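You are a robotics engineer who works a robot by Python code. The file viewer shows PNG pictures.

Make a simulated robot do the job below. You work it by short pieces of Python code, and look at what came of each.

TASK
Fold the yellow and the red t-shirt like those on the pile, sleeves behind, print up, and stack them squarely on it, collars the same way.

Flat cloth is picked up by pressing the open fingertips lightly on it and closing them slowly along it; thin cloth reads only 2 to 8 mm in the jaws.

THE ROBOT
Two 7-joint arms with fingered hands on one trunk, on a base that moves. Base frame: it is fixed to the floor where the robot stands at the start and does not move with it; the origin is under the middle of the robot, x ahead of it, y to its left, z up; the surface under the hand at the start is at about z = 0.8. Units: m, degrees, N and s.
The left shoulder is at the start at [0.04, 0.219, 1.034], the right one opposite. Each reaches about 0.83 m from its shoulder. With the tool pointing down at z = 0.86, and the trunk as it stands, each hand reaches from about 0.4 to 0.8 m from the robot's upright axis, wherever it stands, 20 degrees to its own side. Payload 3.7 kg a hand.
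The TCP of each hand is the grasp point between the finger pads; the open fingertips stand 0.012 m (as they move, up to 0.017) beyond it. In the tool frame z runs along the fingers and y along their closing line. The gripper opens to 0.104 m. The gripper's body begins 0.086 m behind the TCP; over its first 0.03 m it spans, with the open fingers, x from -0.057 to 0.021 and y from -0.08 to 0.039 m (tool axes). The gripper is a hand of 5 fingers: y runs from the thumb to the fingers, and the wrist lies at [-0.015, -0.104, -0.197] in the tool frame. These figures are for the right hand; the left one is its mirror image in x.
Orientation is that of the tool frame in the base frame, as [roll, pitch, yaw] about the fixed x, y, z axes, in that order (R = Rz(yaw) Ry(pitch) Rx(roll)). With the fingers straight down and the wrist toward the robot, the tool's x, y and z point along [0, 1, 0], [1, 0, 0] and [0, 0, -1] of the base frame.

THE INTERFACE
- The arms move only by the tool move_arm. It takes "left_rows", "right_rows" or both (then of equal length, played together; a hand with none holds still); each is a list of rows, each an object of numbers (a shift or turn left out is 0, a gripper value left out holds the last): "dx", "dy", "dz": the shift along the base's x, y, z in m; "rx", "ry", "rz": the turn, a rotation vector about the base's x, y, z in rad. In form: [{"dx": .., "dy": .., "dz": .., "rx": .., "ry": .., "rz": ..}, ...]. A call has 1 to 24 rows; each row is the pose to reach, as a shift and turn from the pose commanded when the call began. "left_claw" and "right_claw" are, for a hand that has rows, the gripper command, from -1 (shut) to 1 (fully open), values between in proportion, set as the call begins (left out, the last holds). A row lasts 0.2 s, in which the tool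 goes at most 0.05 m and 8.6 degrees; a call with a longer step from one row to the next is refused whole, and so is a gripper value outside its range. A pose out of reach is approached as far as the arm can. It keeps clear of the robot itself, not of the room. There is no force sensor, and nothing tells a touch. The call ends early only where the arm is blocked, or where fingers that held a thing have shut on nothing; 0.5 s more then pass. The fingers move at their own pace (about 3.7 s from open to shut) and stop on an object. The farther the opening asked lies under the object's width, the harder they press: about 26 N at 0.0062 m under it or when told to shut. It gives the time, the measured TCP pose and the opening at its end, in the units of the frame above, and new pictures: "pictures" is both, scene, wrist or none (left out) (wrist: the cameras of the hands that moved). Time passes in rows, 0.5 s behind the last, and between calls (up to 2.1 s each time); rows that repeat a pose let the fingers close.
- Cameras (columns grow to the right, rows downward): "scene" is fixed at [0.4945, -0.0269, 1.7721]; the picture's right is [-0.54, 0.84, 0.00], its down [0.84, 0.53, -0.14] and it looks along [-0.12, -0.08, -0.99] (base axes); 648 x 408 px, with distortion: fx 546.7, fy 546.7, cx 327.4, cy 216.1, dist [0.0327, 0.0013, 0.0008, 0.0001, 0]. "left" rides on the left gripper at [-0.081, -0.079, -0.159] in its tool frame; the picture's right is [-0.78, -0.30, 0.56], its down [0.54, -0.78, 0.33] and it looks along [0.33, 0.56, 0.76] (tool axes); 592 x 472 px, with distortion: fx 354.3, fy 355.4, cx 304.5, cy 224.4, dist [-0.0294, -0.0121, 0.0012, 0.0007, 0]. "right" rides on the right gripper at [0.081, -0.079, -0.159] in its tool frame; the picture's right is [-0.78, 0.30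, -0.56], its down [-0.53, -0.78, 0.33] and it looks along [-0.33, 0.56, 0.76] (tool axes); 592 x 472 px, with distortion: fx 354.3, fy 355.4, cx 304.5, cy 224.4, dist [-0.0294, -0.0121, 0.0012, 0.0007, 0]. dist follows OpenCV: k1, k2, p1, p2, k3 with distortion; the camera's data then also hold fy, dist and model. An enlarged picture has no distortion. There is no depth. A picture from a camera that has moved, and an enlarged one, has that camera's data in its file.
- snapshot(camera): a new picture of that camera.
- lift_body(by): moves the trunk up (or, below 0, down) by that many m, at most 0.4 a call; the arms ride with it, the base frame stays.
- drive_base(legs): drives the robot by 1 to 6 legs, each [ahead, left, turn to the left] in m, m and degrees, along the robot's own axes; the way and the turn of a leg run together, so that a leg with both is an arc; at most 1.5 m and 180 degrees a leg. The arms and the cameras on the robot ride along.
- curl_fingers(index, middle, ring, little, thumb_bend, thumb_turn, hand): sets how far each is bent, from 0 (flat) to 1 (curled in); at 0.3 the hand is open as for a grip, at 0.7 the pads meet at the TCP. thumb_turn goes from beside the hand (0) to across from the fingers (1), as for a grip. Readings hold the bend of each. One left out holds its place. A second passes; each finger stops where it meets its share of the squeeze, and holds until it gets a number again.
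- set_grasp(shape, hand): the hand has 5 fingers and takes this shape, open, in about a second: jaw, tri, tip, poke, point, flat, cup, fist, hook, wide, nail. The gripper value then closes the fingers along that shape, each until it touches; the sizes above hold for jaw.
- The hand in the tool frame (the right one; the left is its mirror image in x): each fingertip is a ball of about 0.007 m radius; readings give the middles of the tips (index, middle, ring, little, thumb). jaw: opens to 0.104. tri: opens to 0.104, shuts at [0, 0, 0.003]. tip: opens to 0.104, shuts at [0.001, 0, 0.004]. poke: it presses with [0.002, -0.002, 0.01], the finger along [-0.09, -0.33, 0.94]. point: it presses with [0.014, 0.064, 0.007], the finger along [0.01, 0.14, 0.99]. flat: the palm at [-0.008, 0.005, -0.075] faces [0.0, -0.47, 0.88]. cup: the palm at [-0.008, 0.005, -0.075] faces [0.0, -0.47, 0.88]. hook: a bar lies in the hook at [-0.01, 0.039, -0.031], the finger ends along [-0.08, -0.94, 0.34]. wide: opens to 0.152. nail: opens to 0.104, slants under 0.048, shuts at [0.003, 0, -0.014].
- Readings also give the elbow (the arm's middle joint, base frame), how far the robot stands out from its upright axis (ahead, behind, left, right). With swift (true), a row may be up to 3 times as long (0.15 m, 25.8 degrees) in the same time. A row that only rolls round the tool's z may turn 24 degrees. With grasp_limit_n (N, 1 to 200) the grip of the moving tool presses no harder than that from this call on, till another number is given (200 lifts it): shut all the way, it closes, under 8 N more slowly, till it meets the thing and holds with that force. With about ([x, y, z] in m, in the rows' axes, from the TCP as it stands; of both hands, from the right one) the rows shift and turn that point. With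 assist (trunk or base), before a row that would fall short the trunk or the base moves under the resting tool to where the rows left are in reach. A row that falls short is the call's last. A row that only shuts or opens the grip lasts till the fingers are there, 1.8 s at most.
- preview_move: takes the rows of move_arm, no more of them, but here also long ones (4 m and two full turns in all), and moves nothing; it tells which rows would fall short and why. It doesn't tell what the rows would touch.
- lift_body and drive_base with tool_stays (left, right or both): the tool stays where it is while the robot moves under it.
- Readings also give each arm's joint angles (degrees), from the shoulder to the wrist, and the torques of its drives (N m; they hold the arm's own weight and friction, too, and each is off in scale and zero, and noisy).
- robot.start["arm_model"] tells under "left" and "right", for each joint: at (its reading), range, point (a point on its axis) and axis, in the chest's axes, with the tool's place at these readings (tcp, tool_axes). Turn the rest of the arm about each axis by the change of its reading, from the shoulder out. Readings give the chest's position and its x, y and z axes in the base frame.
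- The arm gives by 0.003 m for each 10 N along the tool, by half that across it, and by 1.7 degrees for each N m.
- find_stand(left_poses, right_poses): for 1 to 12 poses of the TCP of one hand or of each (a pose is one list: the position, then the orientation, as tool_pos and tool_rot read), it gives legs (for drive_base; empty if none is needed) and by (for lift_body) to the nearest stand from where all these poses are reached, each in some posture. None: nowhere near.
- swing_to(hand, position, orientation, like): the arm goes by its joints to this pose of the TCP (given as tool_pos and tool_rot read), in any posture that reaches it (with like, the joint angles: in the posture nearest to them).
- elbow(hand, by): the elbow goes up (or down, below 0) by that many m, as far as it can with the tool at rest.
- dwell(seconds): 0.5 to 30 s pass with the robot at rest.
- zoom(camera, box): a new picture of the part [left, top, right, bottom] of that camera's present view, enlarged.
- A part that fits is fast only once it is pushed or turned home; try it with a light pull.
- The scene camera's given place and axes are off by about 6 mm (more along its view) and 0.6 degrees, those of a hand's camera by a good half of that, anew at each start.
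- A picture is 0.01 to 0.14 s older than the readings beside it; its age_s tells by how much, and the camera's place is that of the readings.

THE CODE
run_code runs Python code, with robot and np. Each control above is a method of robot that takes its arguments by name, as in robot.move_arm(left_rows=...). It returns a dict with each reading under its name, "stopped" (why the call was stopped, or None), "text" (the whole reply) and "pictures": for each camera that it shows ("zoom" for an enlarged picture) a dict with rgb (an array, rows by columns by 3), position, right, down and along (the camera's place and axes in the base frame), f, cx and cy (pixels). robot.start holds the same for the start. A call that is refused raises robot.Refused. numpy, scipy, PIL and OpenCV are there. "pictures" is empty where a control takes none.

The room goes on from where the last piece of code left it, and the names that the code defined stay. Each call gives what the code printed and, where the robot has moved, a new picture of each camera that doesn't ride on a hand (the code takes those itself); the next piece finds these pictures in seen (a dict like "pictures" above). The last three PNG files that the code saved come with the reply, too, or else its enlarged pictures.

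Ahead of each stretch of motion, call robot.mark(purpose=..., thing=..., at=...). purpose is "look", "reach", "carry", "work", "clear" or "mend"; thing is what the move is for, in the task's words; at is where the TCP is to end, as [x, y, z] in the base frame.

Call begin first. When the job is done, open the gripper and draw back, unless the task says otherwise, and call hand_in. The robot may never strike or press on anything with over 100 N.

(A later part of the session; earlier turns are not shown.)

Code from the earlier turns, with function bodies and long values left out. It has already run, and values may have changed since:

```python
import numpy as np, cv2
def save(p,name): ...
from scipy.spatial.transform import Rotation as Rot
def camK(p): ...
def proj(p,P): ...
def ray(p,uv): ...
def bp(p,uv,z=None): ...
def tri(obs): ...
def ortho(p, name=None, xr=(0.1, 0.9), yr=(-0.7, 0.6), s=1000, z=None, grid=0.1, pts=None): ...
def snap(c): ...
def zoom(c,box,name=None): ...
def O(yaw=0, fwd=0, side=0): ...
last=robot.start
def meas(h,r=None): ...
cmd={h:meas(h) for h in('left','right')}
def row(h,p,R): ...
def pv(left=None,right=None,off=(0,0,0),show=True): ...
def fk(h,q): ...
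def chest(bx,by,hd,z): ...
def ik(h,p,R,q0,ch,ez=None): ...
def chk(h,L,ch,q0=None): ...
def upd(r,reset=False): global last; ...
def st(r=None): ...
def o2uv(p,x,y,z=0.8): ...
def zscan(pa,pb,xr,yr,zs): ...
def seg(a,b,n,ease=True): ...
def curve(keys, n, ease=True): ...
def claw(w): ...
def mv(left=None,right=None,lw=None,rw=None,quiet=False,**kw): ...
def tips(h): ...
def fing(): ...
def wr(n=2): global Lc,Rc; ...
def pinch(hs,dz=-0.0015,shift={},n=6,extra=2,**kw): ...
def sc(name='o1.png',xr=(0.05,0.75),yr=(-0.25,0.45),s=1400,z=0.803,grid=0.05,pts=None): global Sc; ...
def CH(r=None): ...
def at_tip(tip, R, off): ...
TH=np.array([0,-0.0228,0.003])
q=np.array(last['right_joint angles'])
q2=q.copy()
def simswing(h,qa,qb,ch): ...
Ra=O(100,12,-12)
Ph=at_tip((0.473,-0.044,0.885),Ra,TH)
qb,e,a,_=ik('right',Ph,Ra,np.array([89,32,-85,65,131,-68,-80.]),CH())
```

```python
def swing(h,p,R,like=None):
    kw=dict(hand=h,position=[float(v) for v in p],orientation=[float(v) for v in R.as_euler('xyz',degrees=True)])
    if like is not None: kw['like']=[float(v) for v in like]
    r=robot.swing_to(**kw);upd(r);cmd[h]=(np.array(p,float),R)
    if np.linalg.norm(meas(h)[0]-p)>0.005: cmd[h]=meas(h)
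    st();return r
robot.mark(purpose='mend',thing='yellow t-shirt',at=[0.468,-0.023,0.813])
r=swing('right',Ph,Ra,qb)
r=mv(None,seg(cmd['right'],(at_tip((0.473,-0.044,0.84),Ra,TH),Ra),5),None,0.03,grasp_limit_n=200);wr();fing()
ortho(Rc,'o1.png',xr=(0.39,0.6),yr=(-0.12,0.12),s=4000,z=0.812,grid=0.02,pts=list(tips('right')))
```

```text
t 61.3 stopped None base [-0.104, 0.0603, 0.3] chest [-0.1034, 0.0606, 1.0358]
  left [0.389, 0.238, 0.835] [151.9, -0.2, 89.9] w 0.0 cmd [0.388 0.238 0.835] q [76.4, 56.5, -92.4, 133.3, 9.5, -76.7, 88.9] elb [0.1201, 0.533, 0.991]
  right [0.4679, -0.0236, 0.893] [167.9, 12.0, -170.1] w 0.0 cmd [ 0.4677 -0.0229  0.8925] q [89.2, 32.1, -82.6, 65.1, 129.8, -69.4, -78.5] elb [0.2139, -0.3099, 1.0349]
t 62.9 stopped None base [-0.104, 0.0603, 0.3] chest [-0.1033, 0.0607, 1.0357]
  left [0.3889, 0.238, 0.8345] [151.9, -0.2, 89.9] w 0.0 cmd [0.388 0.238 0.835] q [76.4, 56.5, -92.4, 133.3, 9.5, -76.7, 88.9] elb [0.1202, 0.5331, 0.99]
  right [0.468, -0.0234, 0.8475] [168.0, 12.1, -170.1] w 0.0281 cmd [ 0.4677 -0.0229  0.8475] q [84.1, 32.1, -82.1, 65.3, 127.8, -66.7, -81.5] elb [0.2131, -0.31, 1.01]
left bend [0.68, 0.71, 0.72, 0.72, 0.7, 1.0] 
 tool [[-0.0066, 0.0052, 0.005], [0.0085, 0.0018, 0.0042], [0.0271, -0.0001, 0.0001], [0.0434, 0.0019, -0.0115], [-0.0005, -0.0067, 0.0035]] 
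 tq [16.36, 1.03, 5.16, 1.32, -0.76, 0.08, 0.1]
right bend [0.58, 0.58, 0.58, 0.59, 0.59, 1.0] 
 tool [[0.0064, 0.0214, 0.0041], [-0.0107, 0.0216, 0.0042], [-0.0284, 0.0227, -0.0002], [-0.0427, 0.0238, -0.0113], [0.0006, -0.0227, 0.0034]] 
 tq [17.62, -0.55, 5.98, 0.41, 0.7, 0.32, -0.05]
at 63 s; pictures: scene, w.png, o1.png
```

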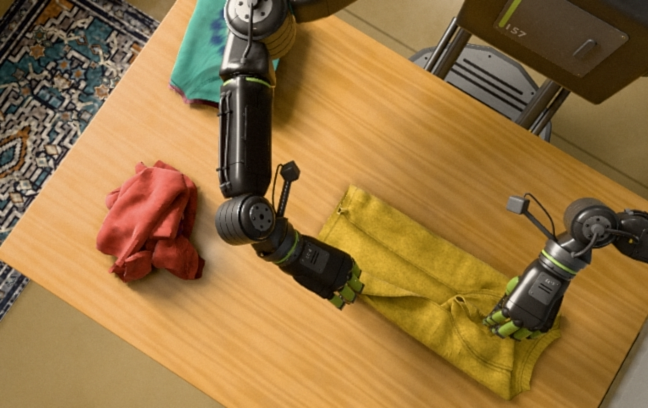

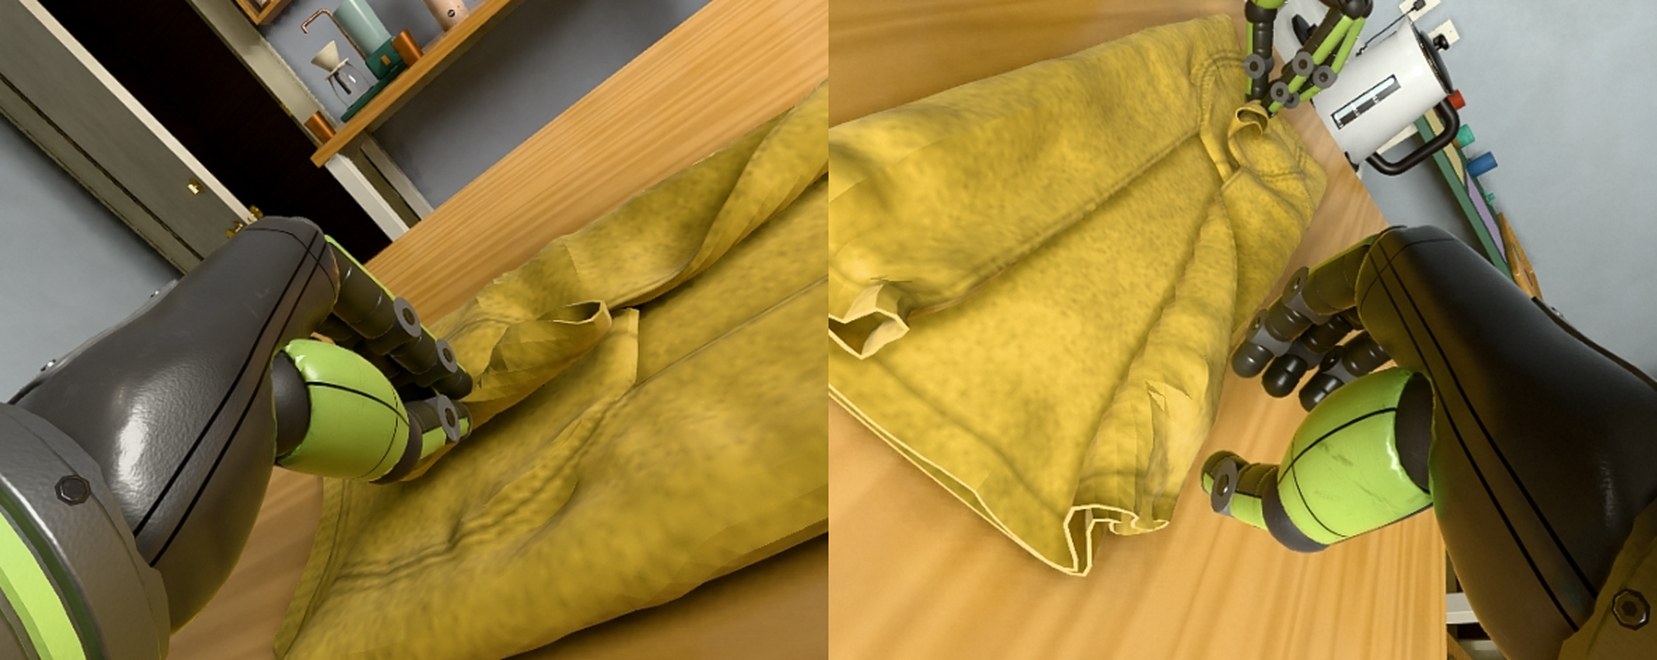

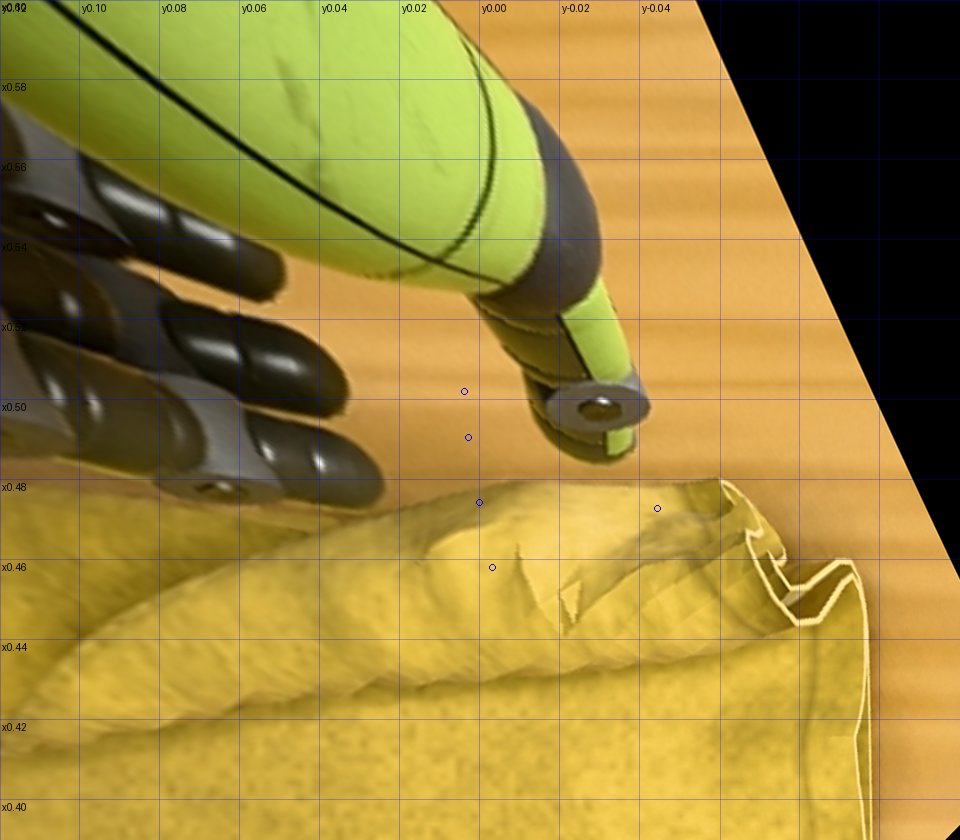

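```python
a=(at_tip((0.472,-0.046,0.8040),Ra,TH),Ra);b=(at_tip((0.53,-0.07,0.8035),Ra,TH),Ra)
Rp=seg(cmd['right'],a,4)+seg(a,b,7)
r=mv(None,Rp);wr();fing();print(tips('right'))
ortho(Rc,'o1.png',xr=(0.39,0.6),yr=(-0.12,0.12),s=4000,z=0.805,grid=0.02,pts=list(tips('right')))
```

```text
t 66.1 stopped None base [-0.104, 0.0603, 0.3] chest [-0.1037, 0.061, 1.0335]
  left [0.3888, 0.2378, 0.8345] [151.9, -0.1, 89.8] w 0.0 cmd [0.388 0.238 0.835] q [76.6, 56.5, -92.2, 133.4, 9.9, -76.8, 88.8] elb [0.1209, 0.533, 0.9889]
  right [0.5248, -0.0484, 0.8121] [167.9, 11.9, -169.9] w 0.0305 cmd [ 0.5247 -0.0489  0.811 ] q [82.5, 19.3, -80.4, 33.4, 129.8, -77.9, -98.2] elb [0.2389, -0.245, 0.9979]
left bend [0.68, 0.71, 0.72, 0.72, 0.7, 1.0] 
 tool [[-0.0066, 0.0052, 0.005], [0.0085, 0.0018, 0.0042], [0.0271, -0.0001, 0.0001], [0.0434, 0.0019, -0.0115], [-0.0005, -0.0067, 0.0035]] 
 tq [16.09, 1.46, 5.58, 0.54, -0.74, -0.09, 0.09]
right bend [0.58, 0.58, 0.58, 0.59, 0.57, 1.0] 
 tool [[0.0064, 0.0214, 0.0041], [-0.0107, 0.0216, 0.0042], [-0.0284, 0.0227, -0.0002], [-0.0427, 0.0238, -0.0113], [0.0002, -0.0218, 0.0016]] 
 tq [19.27, -0.11, 3.2, 0.07, 0.12, 0.23, -0.09]
[[ 0.5147 -0.0281  0.8112]
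 [ 0.5312 -0.0249  0.8147]
 [ 0.5473 -0.0219  0.8228]
 [ 0.559  -0.0211  0.8366]
 [ 0.5295 -0.0689  0.8061]]
at 66 s; pictures: scene, w.png, o1.png
```

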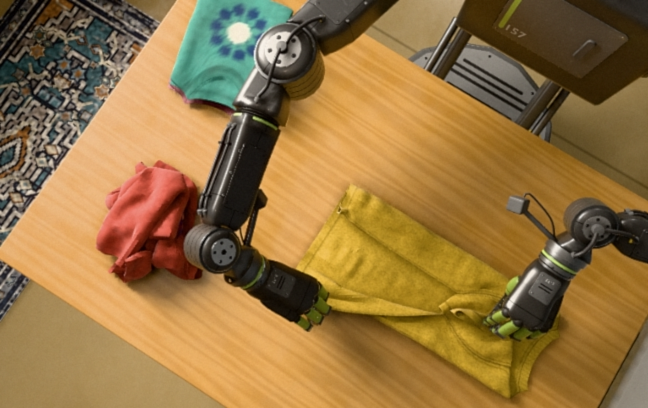

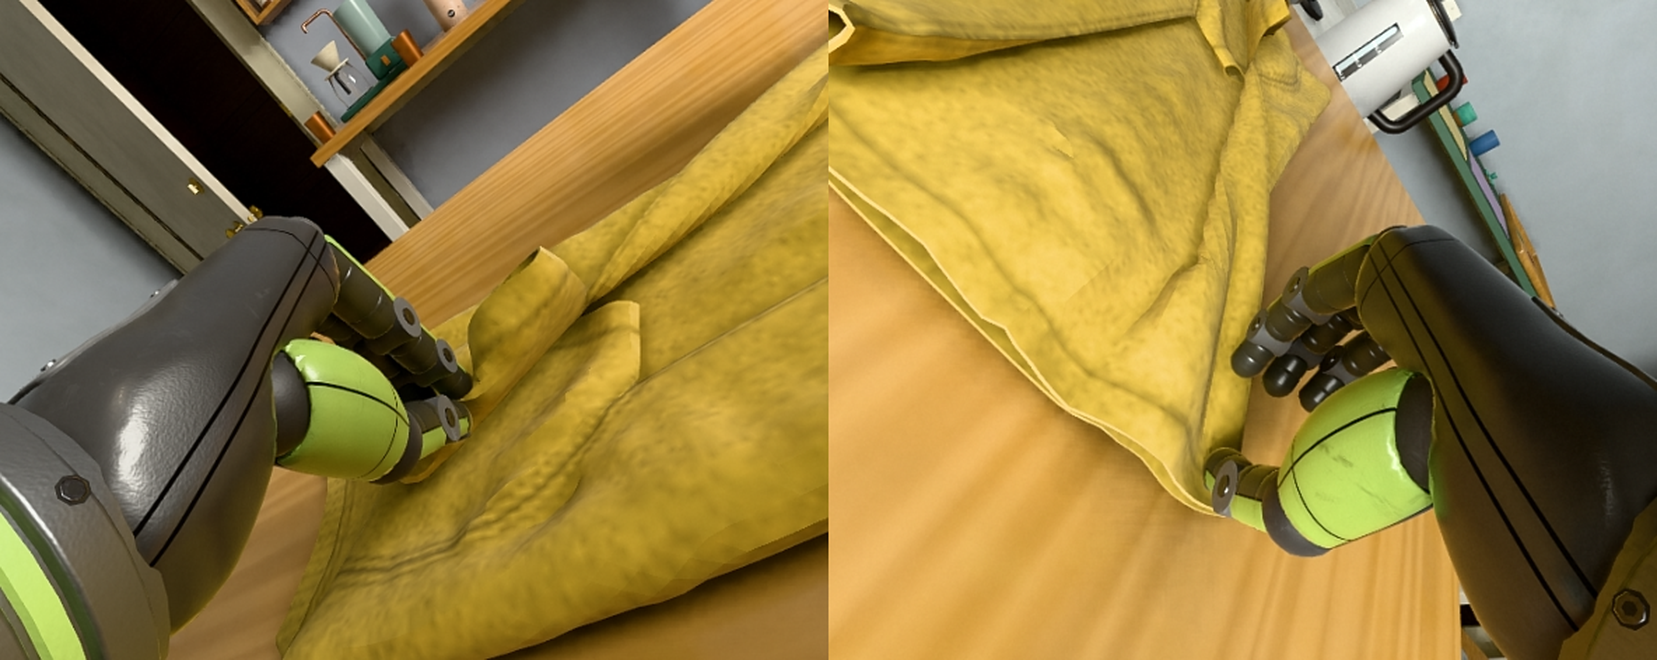

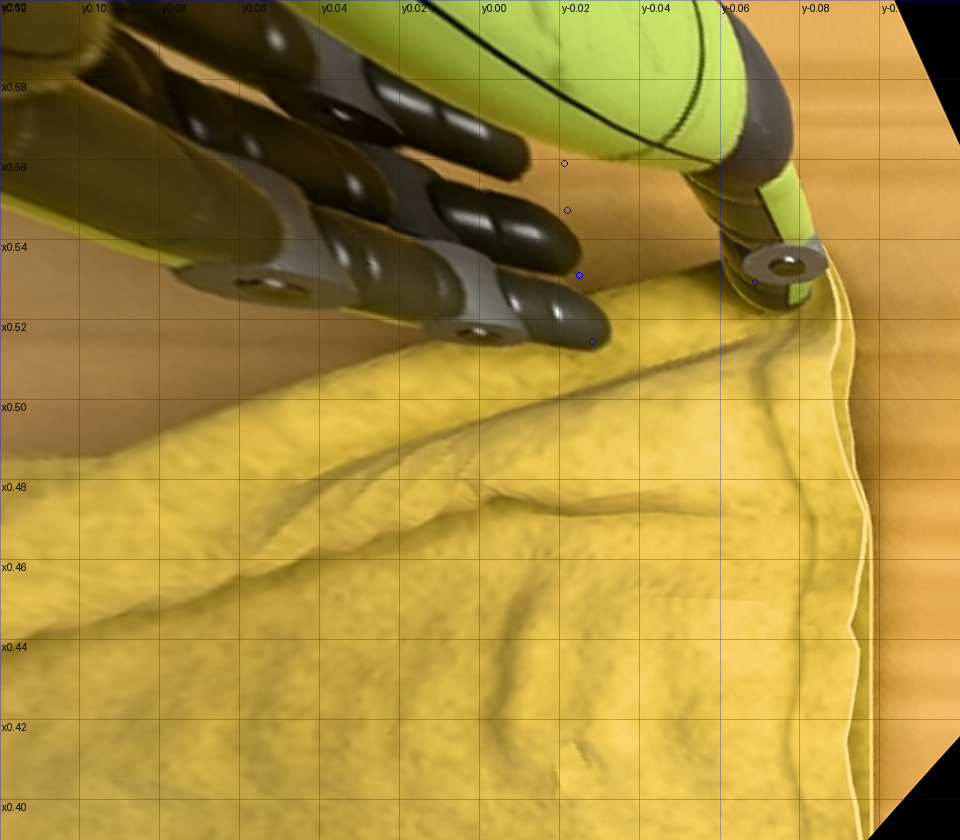

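```python
Rb=O(104,0,-7)
a=(at_tip((0.532,-0.071,0.8035),Rb,TH),Rb)
r=mv(None,seg(cmd['right'],a,4),quiet=True);print(tips('right'))
r=pinch(['right'],dz=-0.001,shift={'right':[-0.002,0.008,0]},n=5,extra=2);fing();wr()
Z2=zoom('right',[170,190,400,400],'z2.png')
```

```text
[[ 0.5159 -0.0289  0.8043]
 [ 0.5324 -0.0245  0.8062]
 [ 0.5486 -0.0194  0.8128]
 [ 0.5608 -0.0152  0.8255]
 [ 0.5333 -0.072   0.8062]]
t 69.2 stopped None base [-0.104, 0.0603, 0.3] chest [-0.104, 0.061, 1.0335]
  left [0.3887, 0.238, 0.8346] [151.9, -0.1, 89.8] w 0.0 cmd [0.388 0.238 0.835] q [76.6, 56.5, -92.2, 133.4, 9.9, -76.8, 88.7] elb [0.1209, 0.533, 0.9889]
  right [0.5247, -0.0413, 0.809] [-179.8, 7.1, -166.0] w 0.0 cmd [ 0.5241 -0.041   0.8055] q [86.7, 10.2, -85.6, 23.9, 122.4, -83.3, -95.5] elb [0.25, -0.1949, 1.0169]
left bend [0.68, 0.71, 0.72, 0.72, 0.7, 1.0] 
 tool [[-0.0066, 0.0052, 0.005], [0.0085, 0.0018, 0.0042], [0.0271, -0.0001, 0.0001], [0.0434, 0.0019, -0.0115], [-0.0005, -0.0067, 0.0035]] 
 tq [16.1, 0.87, 5.6, 0.51, -0.61, -0.04, 0.04]
right bend [0.62, 0.7, 0.71, 0.72, 0.7, 1.0] 
 tool [[0.0062, 0.018, 0.0044], [-0.0111, 0.0028, 0.0065], [-0.0279, 0.0024, 0.0003], [-0.0429, 0.0022, -0.0115], [0.0003, -0.0067, 0.0047]] 
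 tq [16.85, -1.4, 1.67, 0.23, 0.04, 0.16, -0.06]
at 69 s; pictures: scene, w.png, z2.png
```

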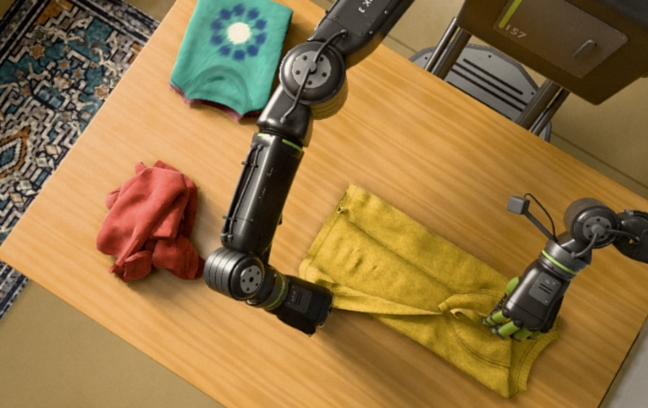

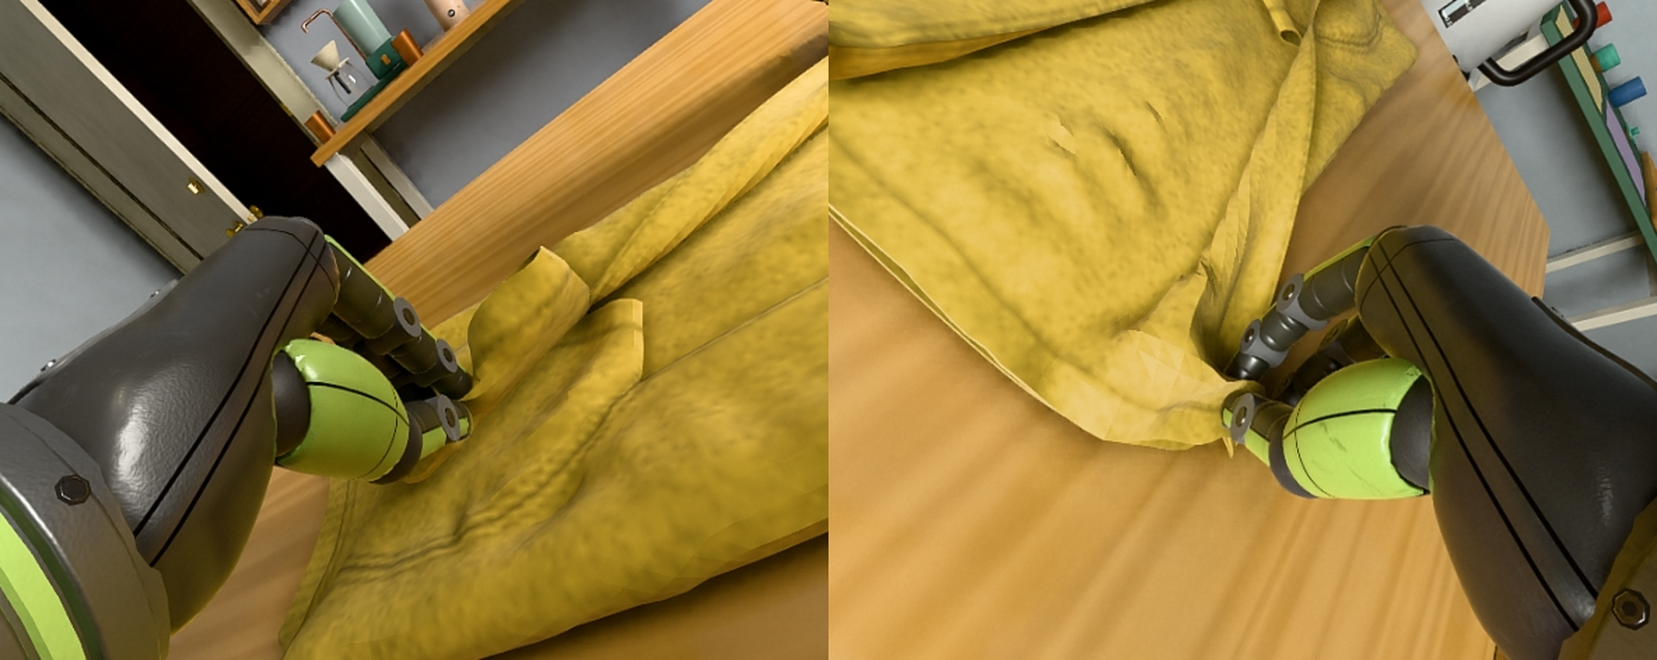

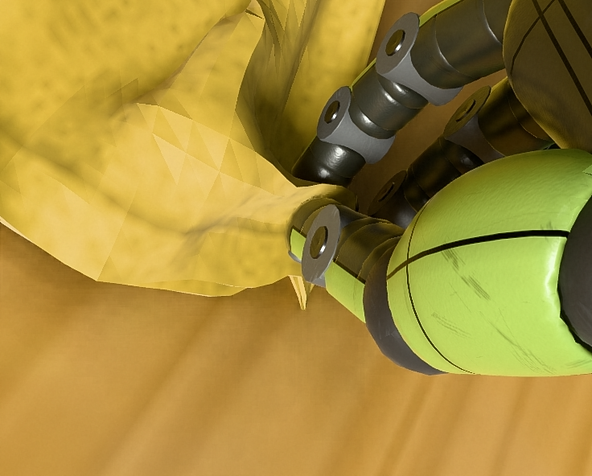

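```python
robot.mark(purpose='work',thing='yellow t-shirt',at=[0.425,-0.066,0.828])
p0,R0_=cmd['right']
Rp=seg(cmd['right'],(p0+[0,0,0.007],R0_),2)
Rp+=curve([Rp[-1],((0.515,-0.055,0.84),O(98,0,-12)),((0.487,-0.066,0.856),O(92,0,-22))],6)
Lp=[cmd['left']]*2+curve([cmd['left'],((0.425,0.238,0.878),O(0,22)),((0.48,0.24,0.905),O(0,14))],6)
r=mv(Lp,Rp);wr();sc();fing()
```

```text
t 72.3 stopped None base [-0.104, 0.0603, 0.3] chest [-0.103, 0.0602, 1.0357]
  left [0.4805, 0.2393, 0.9046] [166.0, -0.1, 90.1] w 0.0 cmd [0.48  0.24  0.905] q [90.3, 46.5, -83.6, 106.6, 46.5, -71.7, 65.5] elb [0.1668, 0.4959, 1.0401]
  right [0.4868, -0.066, 0.8561] [-179.9, 21.8, -178.0] w 0.0 cmd [ 0.487 -0.066  0.856] q [92.7, 39.6, -92.4, 79.7, 113.5, -52.5, -66.7] elb [0.1919, -0.346, 1.048]
left bend [0.68, 0.71, 0.72, 0.72, 0.7, 1.0] 
 tool [[-0.0066, 0.0052, 0.005], [0.0085, 0.0018, 0.0042], [0.0271, -0.0001, 0.0001], [0.0434, 0.0019, -0.0115], [-0.0005, -0.0067, 0.0035]] 
 tq [20.75, -0.23, 6.62, -0.49, -0.64, 0.32, 0.09]
right bend [0.63, 0.74, 0.71, 0.71, 0.73, 1.0] 
 tool [[0.0074, 0.0157, 0.0048], [-0.0102, -0.0082, -0.0002], [-0.0279, 0.0024, 0.0003], [-0.0429, 0.0042, -0.0122], [0.0015, 0.0059, -0.0012]] 
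 tq [16.4, -1.12, 5.97, -0.26, 0.1, 0.73, 0.02]
at 73 s; pictures: scene, w.png, o1.png
```

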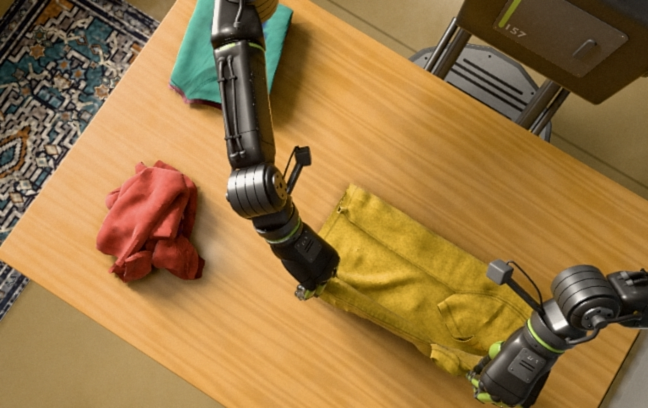

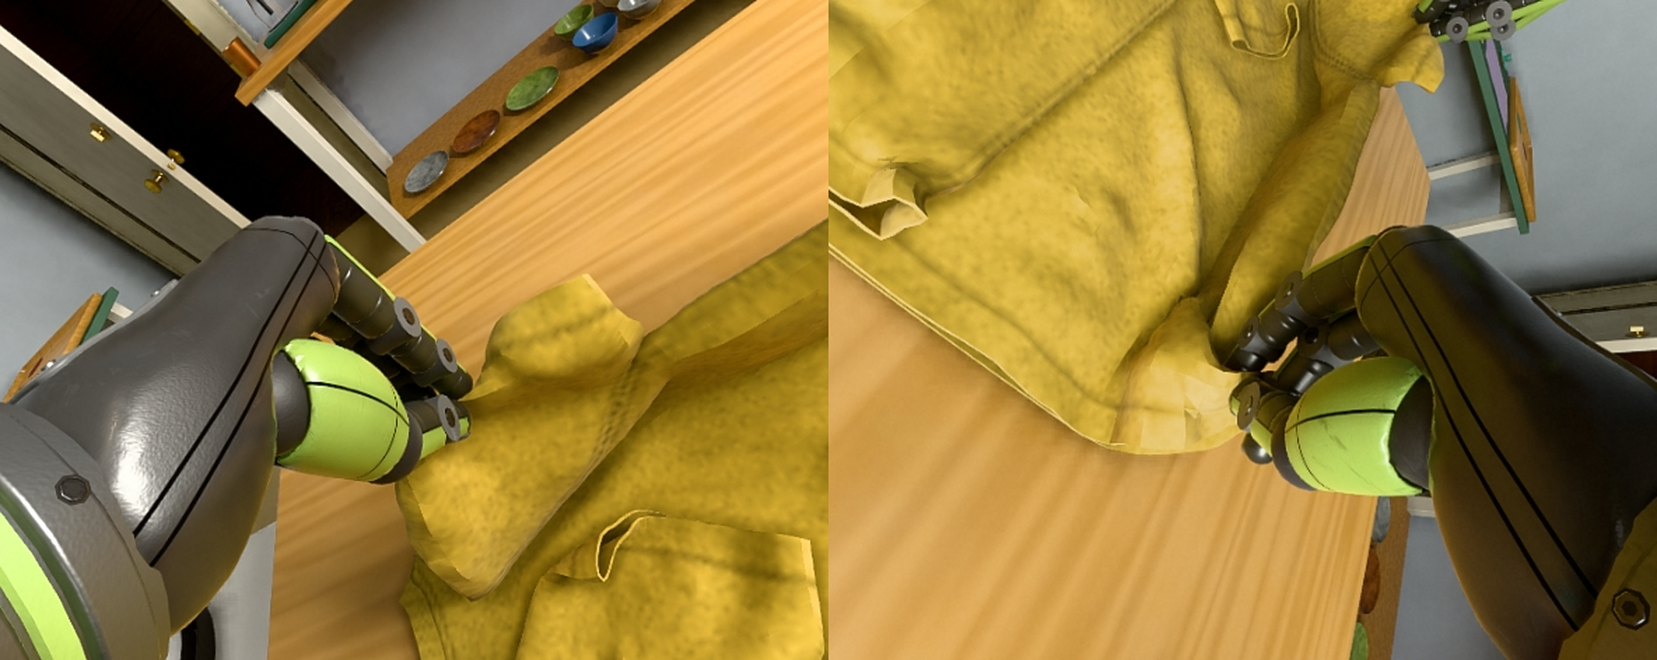

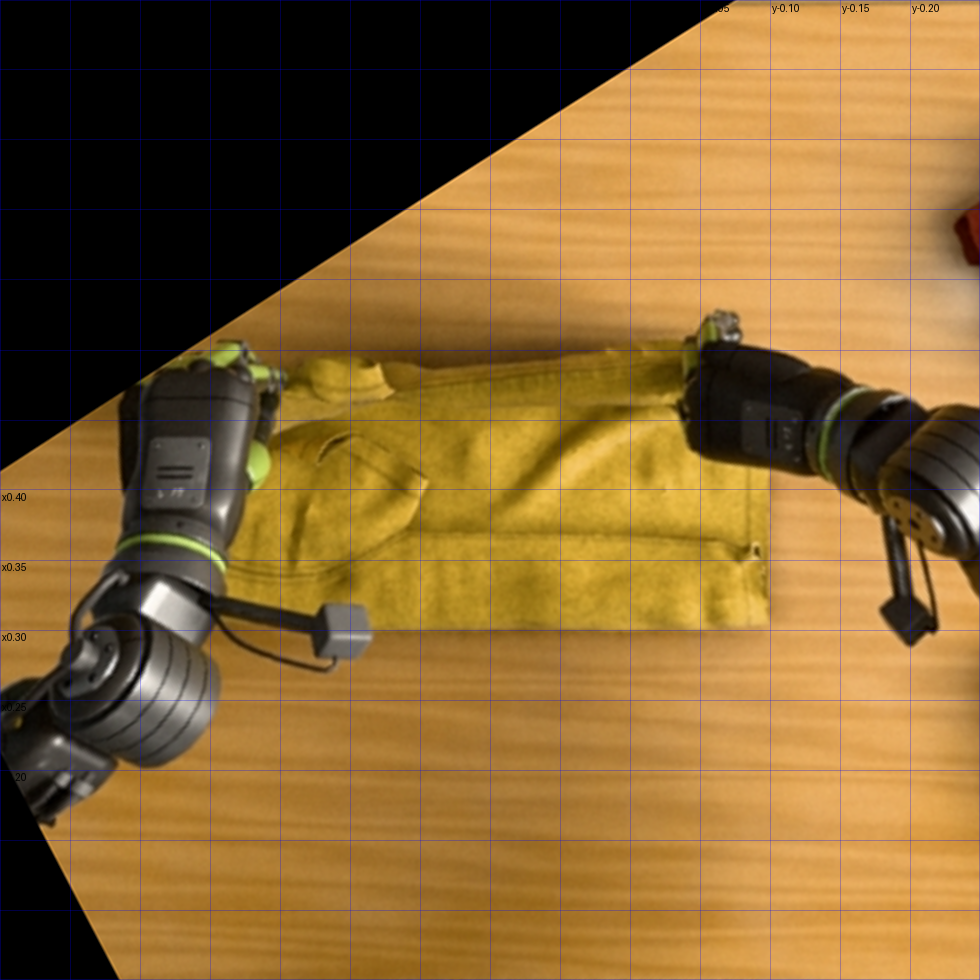

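```python
Rp=curve([cmd['right'],((0.478,-0.082,0.858),O(90,0,-28)),((0.447,-0.084,0.848),O(88,0,-38)),((0.428,-0.084,0.827),O(86,0,-45))],9)
Lp=curve([cmd['left'],((0.425,0.243,0.882),O(0,22)),((0.385,0.243,0.835),O(0,28))],9)
q=pv(Lp,Rp)
if 'every row' in q['text']:
    r=mv(Lp,Rp);wr();sc()
```

```text
every row is in reach
left fingertips at the last pose, as now bent (base frame): [[0.392, 0.237, 0.833], [0.389, 0.252, 0.832], [0.385, 0.27, 0.835], [0.382, 0.286, 0.846], [0.381, 0.243, 0.829]]
right fingertips at the last pose, as now bent (base frame): [[0.426, -0.068, 0.819], [0.435, -0.092, 0.834], [0.448, -0.083, 0.847], [0.45, -0.081, 0.866], [0.426, -0.078, 0.826]]
t 75.0 stopped None base [-0.104, 0.0603, 0.3] chest [-0.1042, 0.0603, 1.0336]
  left [0.3855, 0.2427, 0.8344] [152.2, -0.1, 89.8] w 0.0 cmd [0.385 0.243 0.835] q [76.0, 57.8, -91.5, 133.9, 10.1, -76.1, 88.2] elb [0.114, 0.537, 0.9889]
  right [0.428, -0.0827, 0.8273] [179.7, 45.0, 175.8] w 0.0 cmd [ 0.428 -0.084  0.827] q [90.0, 57.1, -101.0, 115.2, 56.9, -28.2, -24.4] elb [0.124, -0.414, 1.03]
at 75 s; pictures: scene, w.png, o1.png
```

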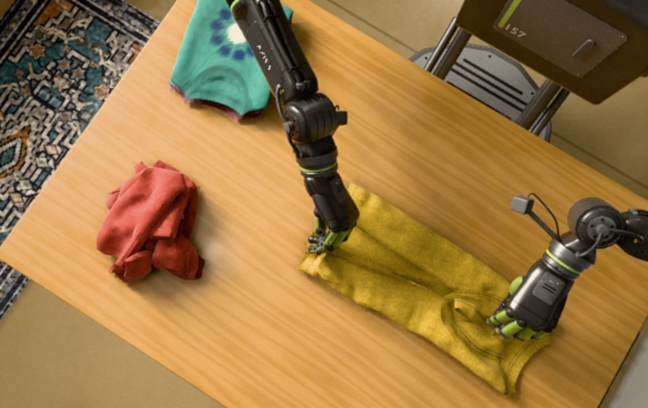

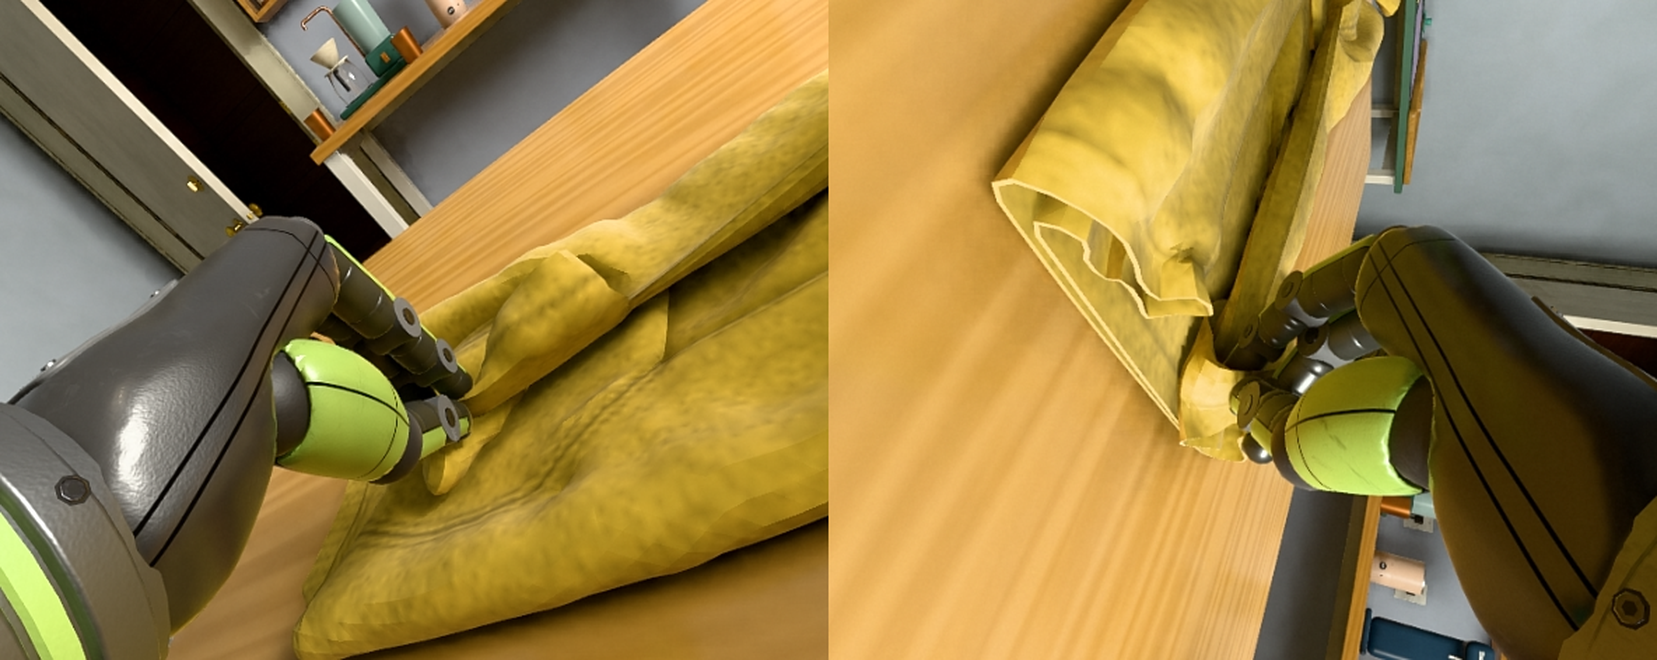

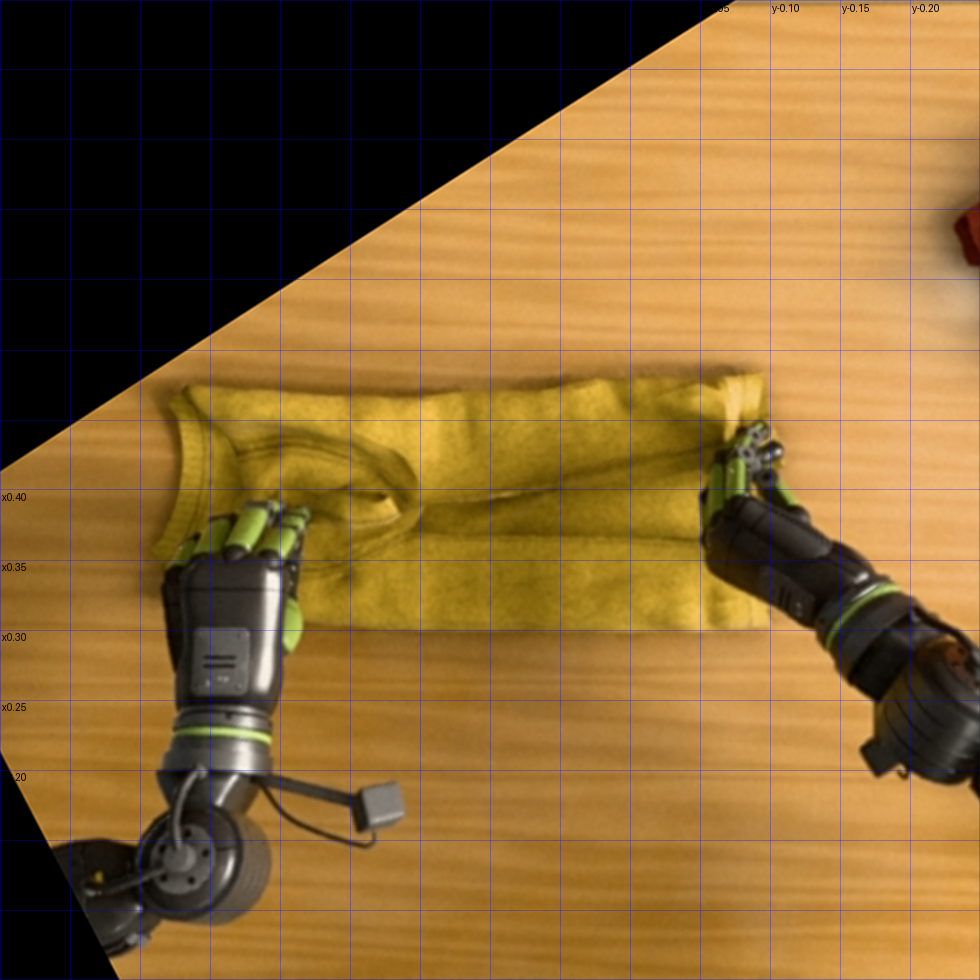

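```python
robot.mark(purpose='clear',thing='yellow t-shirt',at=[0.36,0.27,0.92])
Lp=seg(cmd['left'],((0.383,0.243,0.839),O(0,28)),4);Rp=seg(cmd['right'],((0.42,-0.08,0.829),O(86,0,-45)),4)
Lp+=curve([Lp[-1],((0.36,0.245,0.852),O(-2,22)),((0.35,0.26,0.89),O(-10,10)),((0.37,0.29,0.94),O(-20,0))],8)
Rp+=curve([Rp[-1],((0.40,-0.08,0.84),O(84,0,-42)),((0.37,-0.08,0.88),O(70,0,-25)),((0.35,-0.06,0.94),O(50,0,-10))],8)
q=pv(Lp,Rp)
if 'every row' in q['text']:
    r=mv(Lp,Rp,0.032,0.032);wr();sc()
```

```text
every row is in reach
left fingertips at the last pose, as now bent (base frame): [[0.373, 0.282, 0.935], [0.375, 0.298, 0.936], [0.38, 0.315, 0.94], [0.387, 0.329, 0.952], [0.364, 0.292, 0.937]]
right fingertips at the last pose, as now bent (base frame): [[0.355, -0.042, 0.935], [0.352, -0.072, 0.942], [0.372, -0.076, 0.945], [0.383, -0.083, 0.959], [0.352, -0.054, 0.941]]
t 78.0 stopped None base [-0.104, 0.0603, 0.3] chest [-0.1041, 0.0606, 1.0341]
  left [0.3702, 0.2903, 0.9396] [179.8, 0.4, 70.2] w 0.0343 cmd [0.37 0.29 0.94] q [99.0, 63.7, -80.5, 115.1, 81.2, -72.6, 34.0] elb [0.0899, 0.555, 1.0631]
  right [0.3499, -0.0595, 0.9399] [-179.9, 10.1, 139.9] w 0.0321 cmd [ 0.35 -0.06  0.94] q [107.7, 50.4, -90.5, 118.1, 85.0, -64.1, 19.1] elb [0.1431, -0.3899, 1.1009]
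at 78 s; pictures: scene, w.png, o1.png
```

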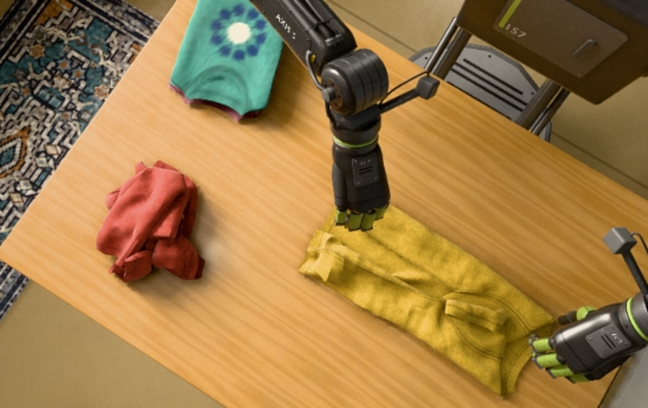

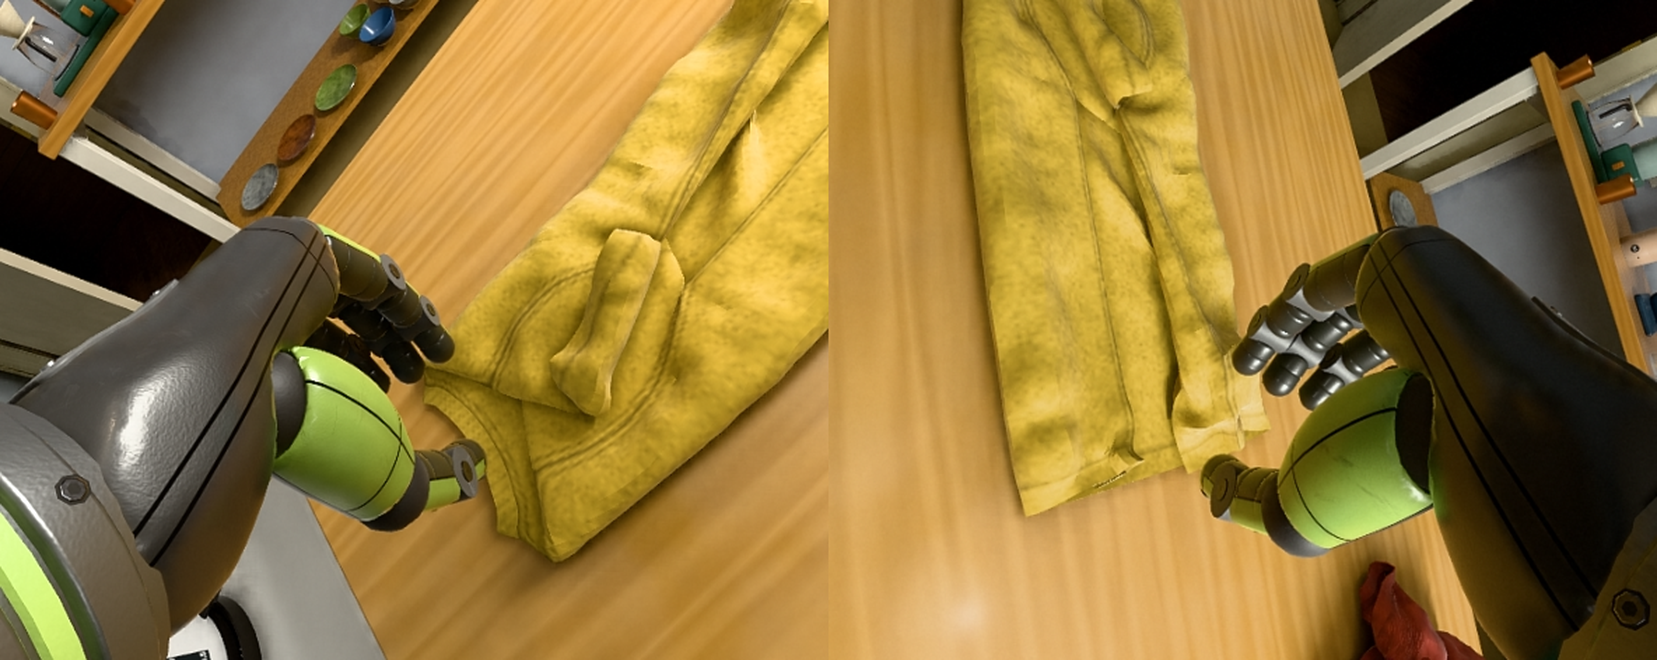

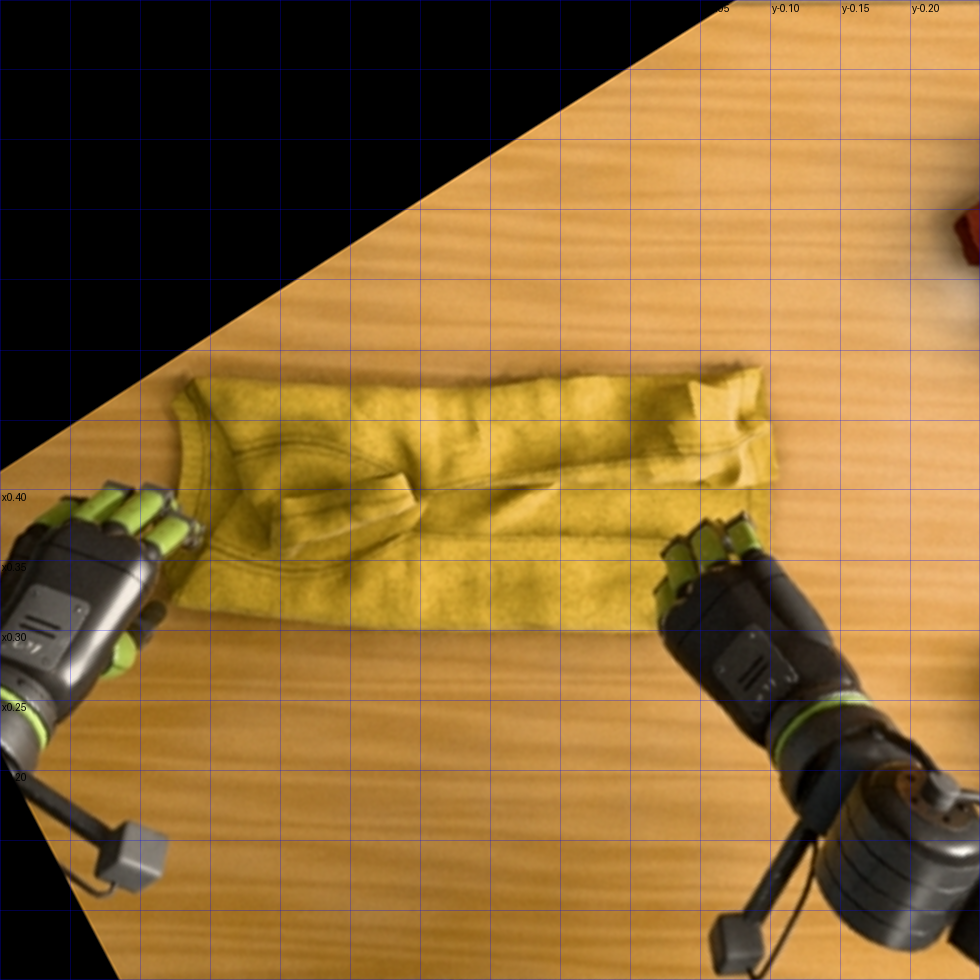

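```python
ortho(Lc,'o1.png',xr=(0.27,0.53),yr=(0.1,0.4),s=3000,z=0.81,grid=0.02);ortho(Rc,'o2.png',xr=(0.27,0.53),yr=(-0.14,0.16),s=3000,z=0.81,grid=0.02)
def Rx(a): return Rot.from_euler('x',a,degrees=True)
def halfL(t): return Rx(t)*O(-90)
def halfR(t,yaw=0): return Rx(t)*O(yaw)
LL=[((0.462,0.29,0.81),halfL(0)),((0.462,0.25,0.95),halfL(10)),((0.462,0.12,0.99),halfL(25)),((0.462,0.0,0.93),halfL(38)),((0.462,-0.06,0.84),halfL(45))]
RR=[((0.345,0.32,0.81),halfR(0)),((0.335,0.27,0.95),halfR(10)),((0.33,0.12,1.0),halfR(25)),((0.325,-0.01,0.93),halfR(38)),((0.32,-0.07,0.84),halfR(45))]
for b in((-0.104,0.06,0),(-0.1,0.14,0)):
    print(b);chk('left',LL,chest(*b,1.033));chk('right',RR,chest(*b,1.033))
pv(LL,RR)
```

```text
(-0.104, 0.06, 0)
left [0.462 0.29  0.81 ] err 0.000 0.0 [ 79  38 -73  57 113 -83 -74] elb [0.19 0.46 0.99] wr [0.48 0.39 1.01]
left [0.462 0.25  0.95 ] err 0.000 0.0 [ 97  30 -76  55 110 -95 -60] elb [0.22 0.42 1.07] wr [0.48 0.32 1.16]
left [0.462 0.12  0.99 ] err 0.000 0.0 [ 106    4  -83   38  103 -100  -52] elb [0.24 0.28 1.12] wr [0.48 0.13 1.21]
left [0.462 0.    0.93 ] err 0.015 4.6 [103 -20 -90  20  97 -96 -50] elb [0.22 0.15 1.1 ] wr [ 0.45 -0.02  1.15]
left [ 0.462 -0.06   0.84 ] err 0.036 11.6 [ 93 -20 -90  32  87 -87 -39] elb [0.23 0.15 1.05] wr [ 0.42 -0.07  1.06]
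right [0.345 0.32  0.81 ] err 0.020 6.2 [ 84 -20 -90  71  47 -84  92] elb [ 0.22 -0.03  1.01] wr [0.24 0.26 1.  ]
right [0.335 0.27  0.95 ] err 0.000 0.0 [ 96 -14 -76  80  56 -96  92] elb [ 0.24 -0.06  1.07] wr [0.23 0.22 1.14]
right [0.33 0.12 1.  ] err 0.000 0.0 [ 90  18 -62 113  61 -95  95] elb [ 0.24 -0.24  1.04] wr [0.23 0.02 1.17]
right [ 0.325 -0.01   0.93 ] err 0.000 0.0 [ 65  51 -51 131  62 -72  86] elb [ 0.13 -0.4   0.96] wr [ 0.22 -0.14  1.08]
right [ 0.32 -0.07  0.84] err 0.000 0.0 [ 46  69 -55 130  59 -40  78] elb [ 0.03 -0.45  0.95] wr [ 0.22 -0.22  0.97]
(-0.1, 0.14, 0)
left [0.462 0.29  0.81 ] err 0.000 0.0 [ 80  33 -77  63 112 -76 -64] elb [0.21 0.52 0.99] wr [0.48 0.39 1.01]
left [0.462 0.25  0.95 ] err 0.000 0.0 [ 98  23 -79  57 111 -90 -52] elb [0.23 0.46 1.08] wr [0.48 0.32 1.16]
left [0.462 0.12  0.99 ] err 0.000 0.0 [ 108  -18  -85    8  104 -101  -60] elb [0.22 0.24 1.13] wr [0.48 0.13 1.21]
left [0.462 0.    0.93 ] err 0.037 11.7 [103 -20 -90  30  99 -88 -40] elb [0.22 0.23 1.1 ] wr [0.42 0.02 1.15]
left [ 0.462 -0.06   0.84 ] err 0.063 20.2 [ 93 -20 -90  39  87 -78 -32] elb [0.23 0.23 1.05] wr [ 0.4  -0.01  1.06]
right [0.345 0.32  0.81 ] err 0.000 0.0 [  95  -14 -100   81   59  -85   99] elb [0.24 0.02 1.06] wr [0.24 0.3  1.01]
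right [0.335 0.27  0.95 ] err 0.000 0.0 [105   2 -85  97  68 -89  99] elb [ 0.24 -0.07  1.12] wr [0.23 0.22 1.14]
right [0.33 0.12 1.  ] err 0.000 0.0 [101  38 -74 121  74 -81  94] elb [ 0.2  -0.26  1.09] wr [0.23 0.02 1.17]
right [ 0.325 -0.01   0.93 ] err 0.000 0.0 [ 87  73 -77 131  77 -50  76] elb [ 0.05 -0.38  1.03] wr [ 0.22 -0.14  1.08]
right [ 0.32 -0.07  0.84] err 0.000 0.0 [ 74  85 -87 125  86 -25  53] elb [-0.02 -0.39  1.02] wr [ 0.22 -0.22  0.97]
left hand would fall short: row 4, 5 (row 4: joint 2, 4 at its end (1 is at the shoulder); short by 0.056 m and 6.0 degrees; no clear posture reaches the last pose from here; it does with the base 0.141 m ahead and -0.141 to the left and the trunk moved by -0.15; with assist the robot looks for a place from which the rows are in reach)
right hand would fall short: row 1 (row 1: joint 2 at its end (1 is at the shoulder); short by 0.024 m and 3.0 degrees; another posture of the arm reaches the last pose; with assist the robot looks for a place from which the rows are in reach)
left fingertips at the last pose, as now bent (base frame): [[0.456, -0.074, 0.82], [0.473, -0.074, 0.821], [0.49, -0.077, 0.823], [0.504, -0.086, 0.83], [0.462, -0.041, 0.854]]
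right fingertips at the last pose, as now bent (base frame): [[0.343, -0.063, 0.841], [0.343, -0.075, 0.829], [0.344, -0.089, 0.821], [0.345, -0.109, 0.818], [0.296, -0.068, 0.838]]
at 78 s; pictures: scene, o1.png, o2.png
```

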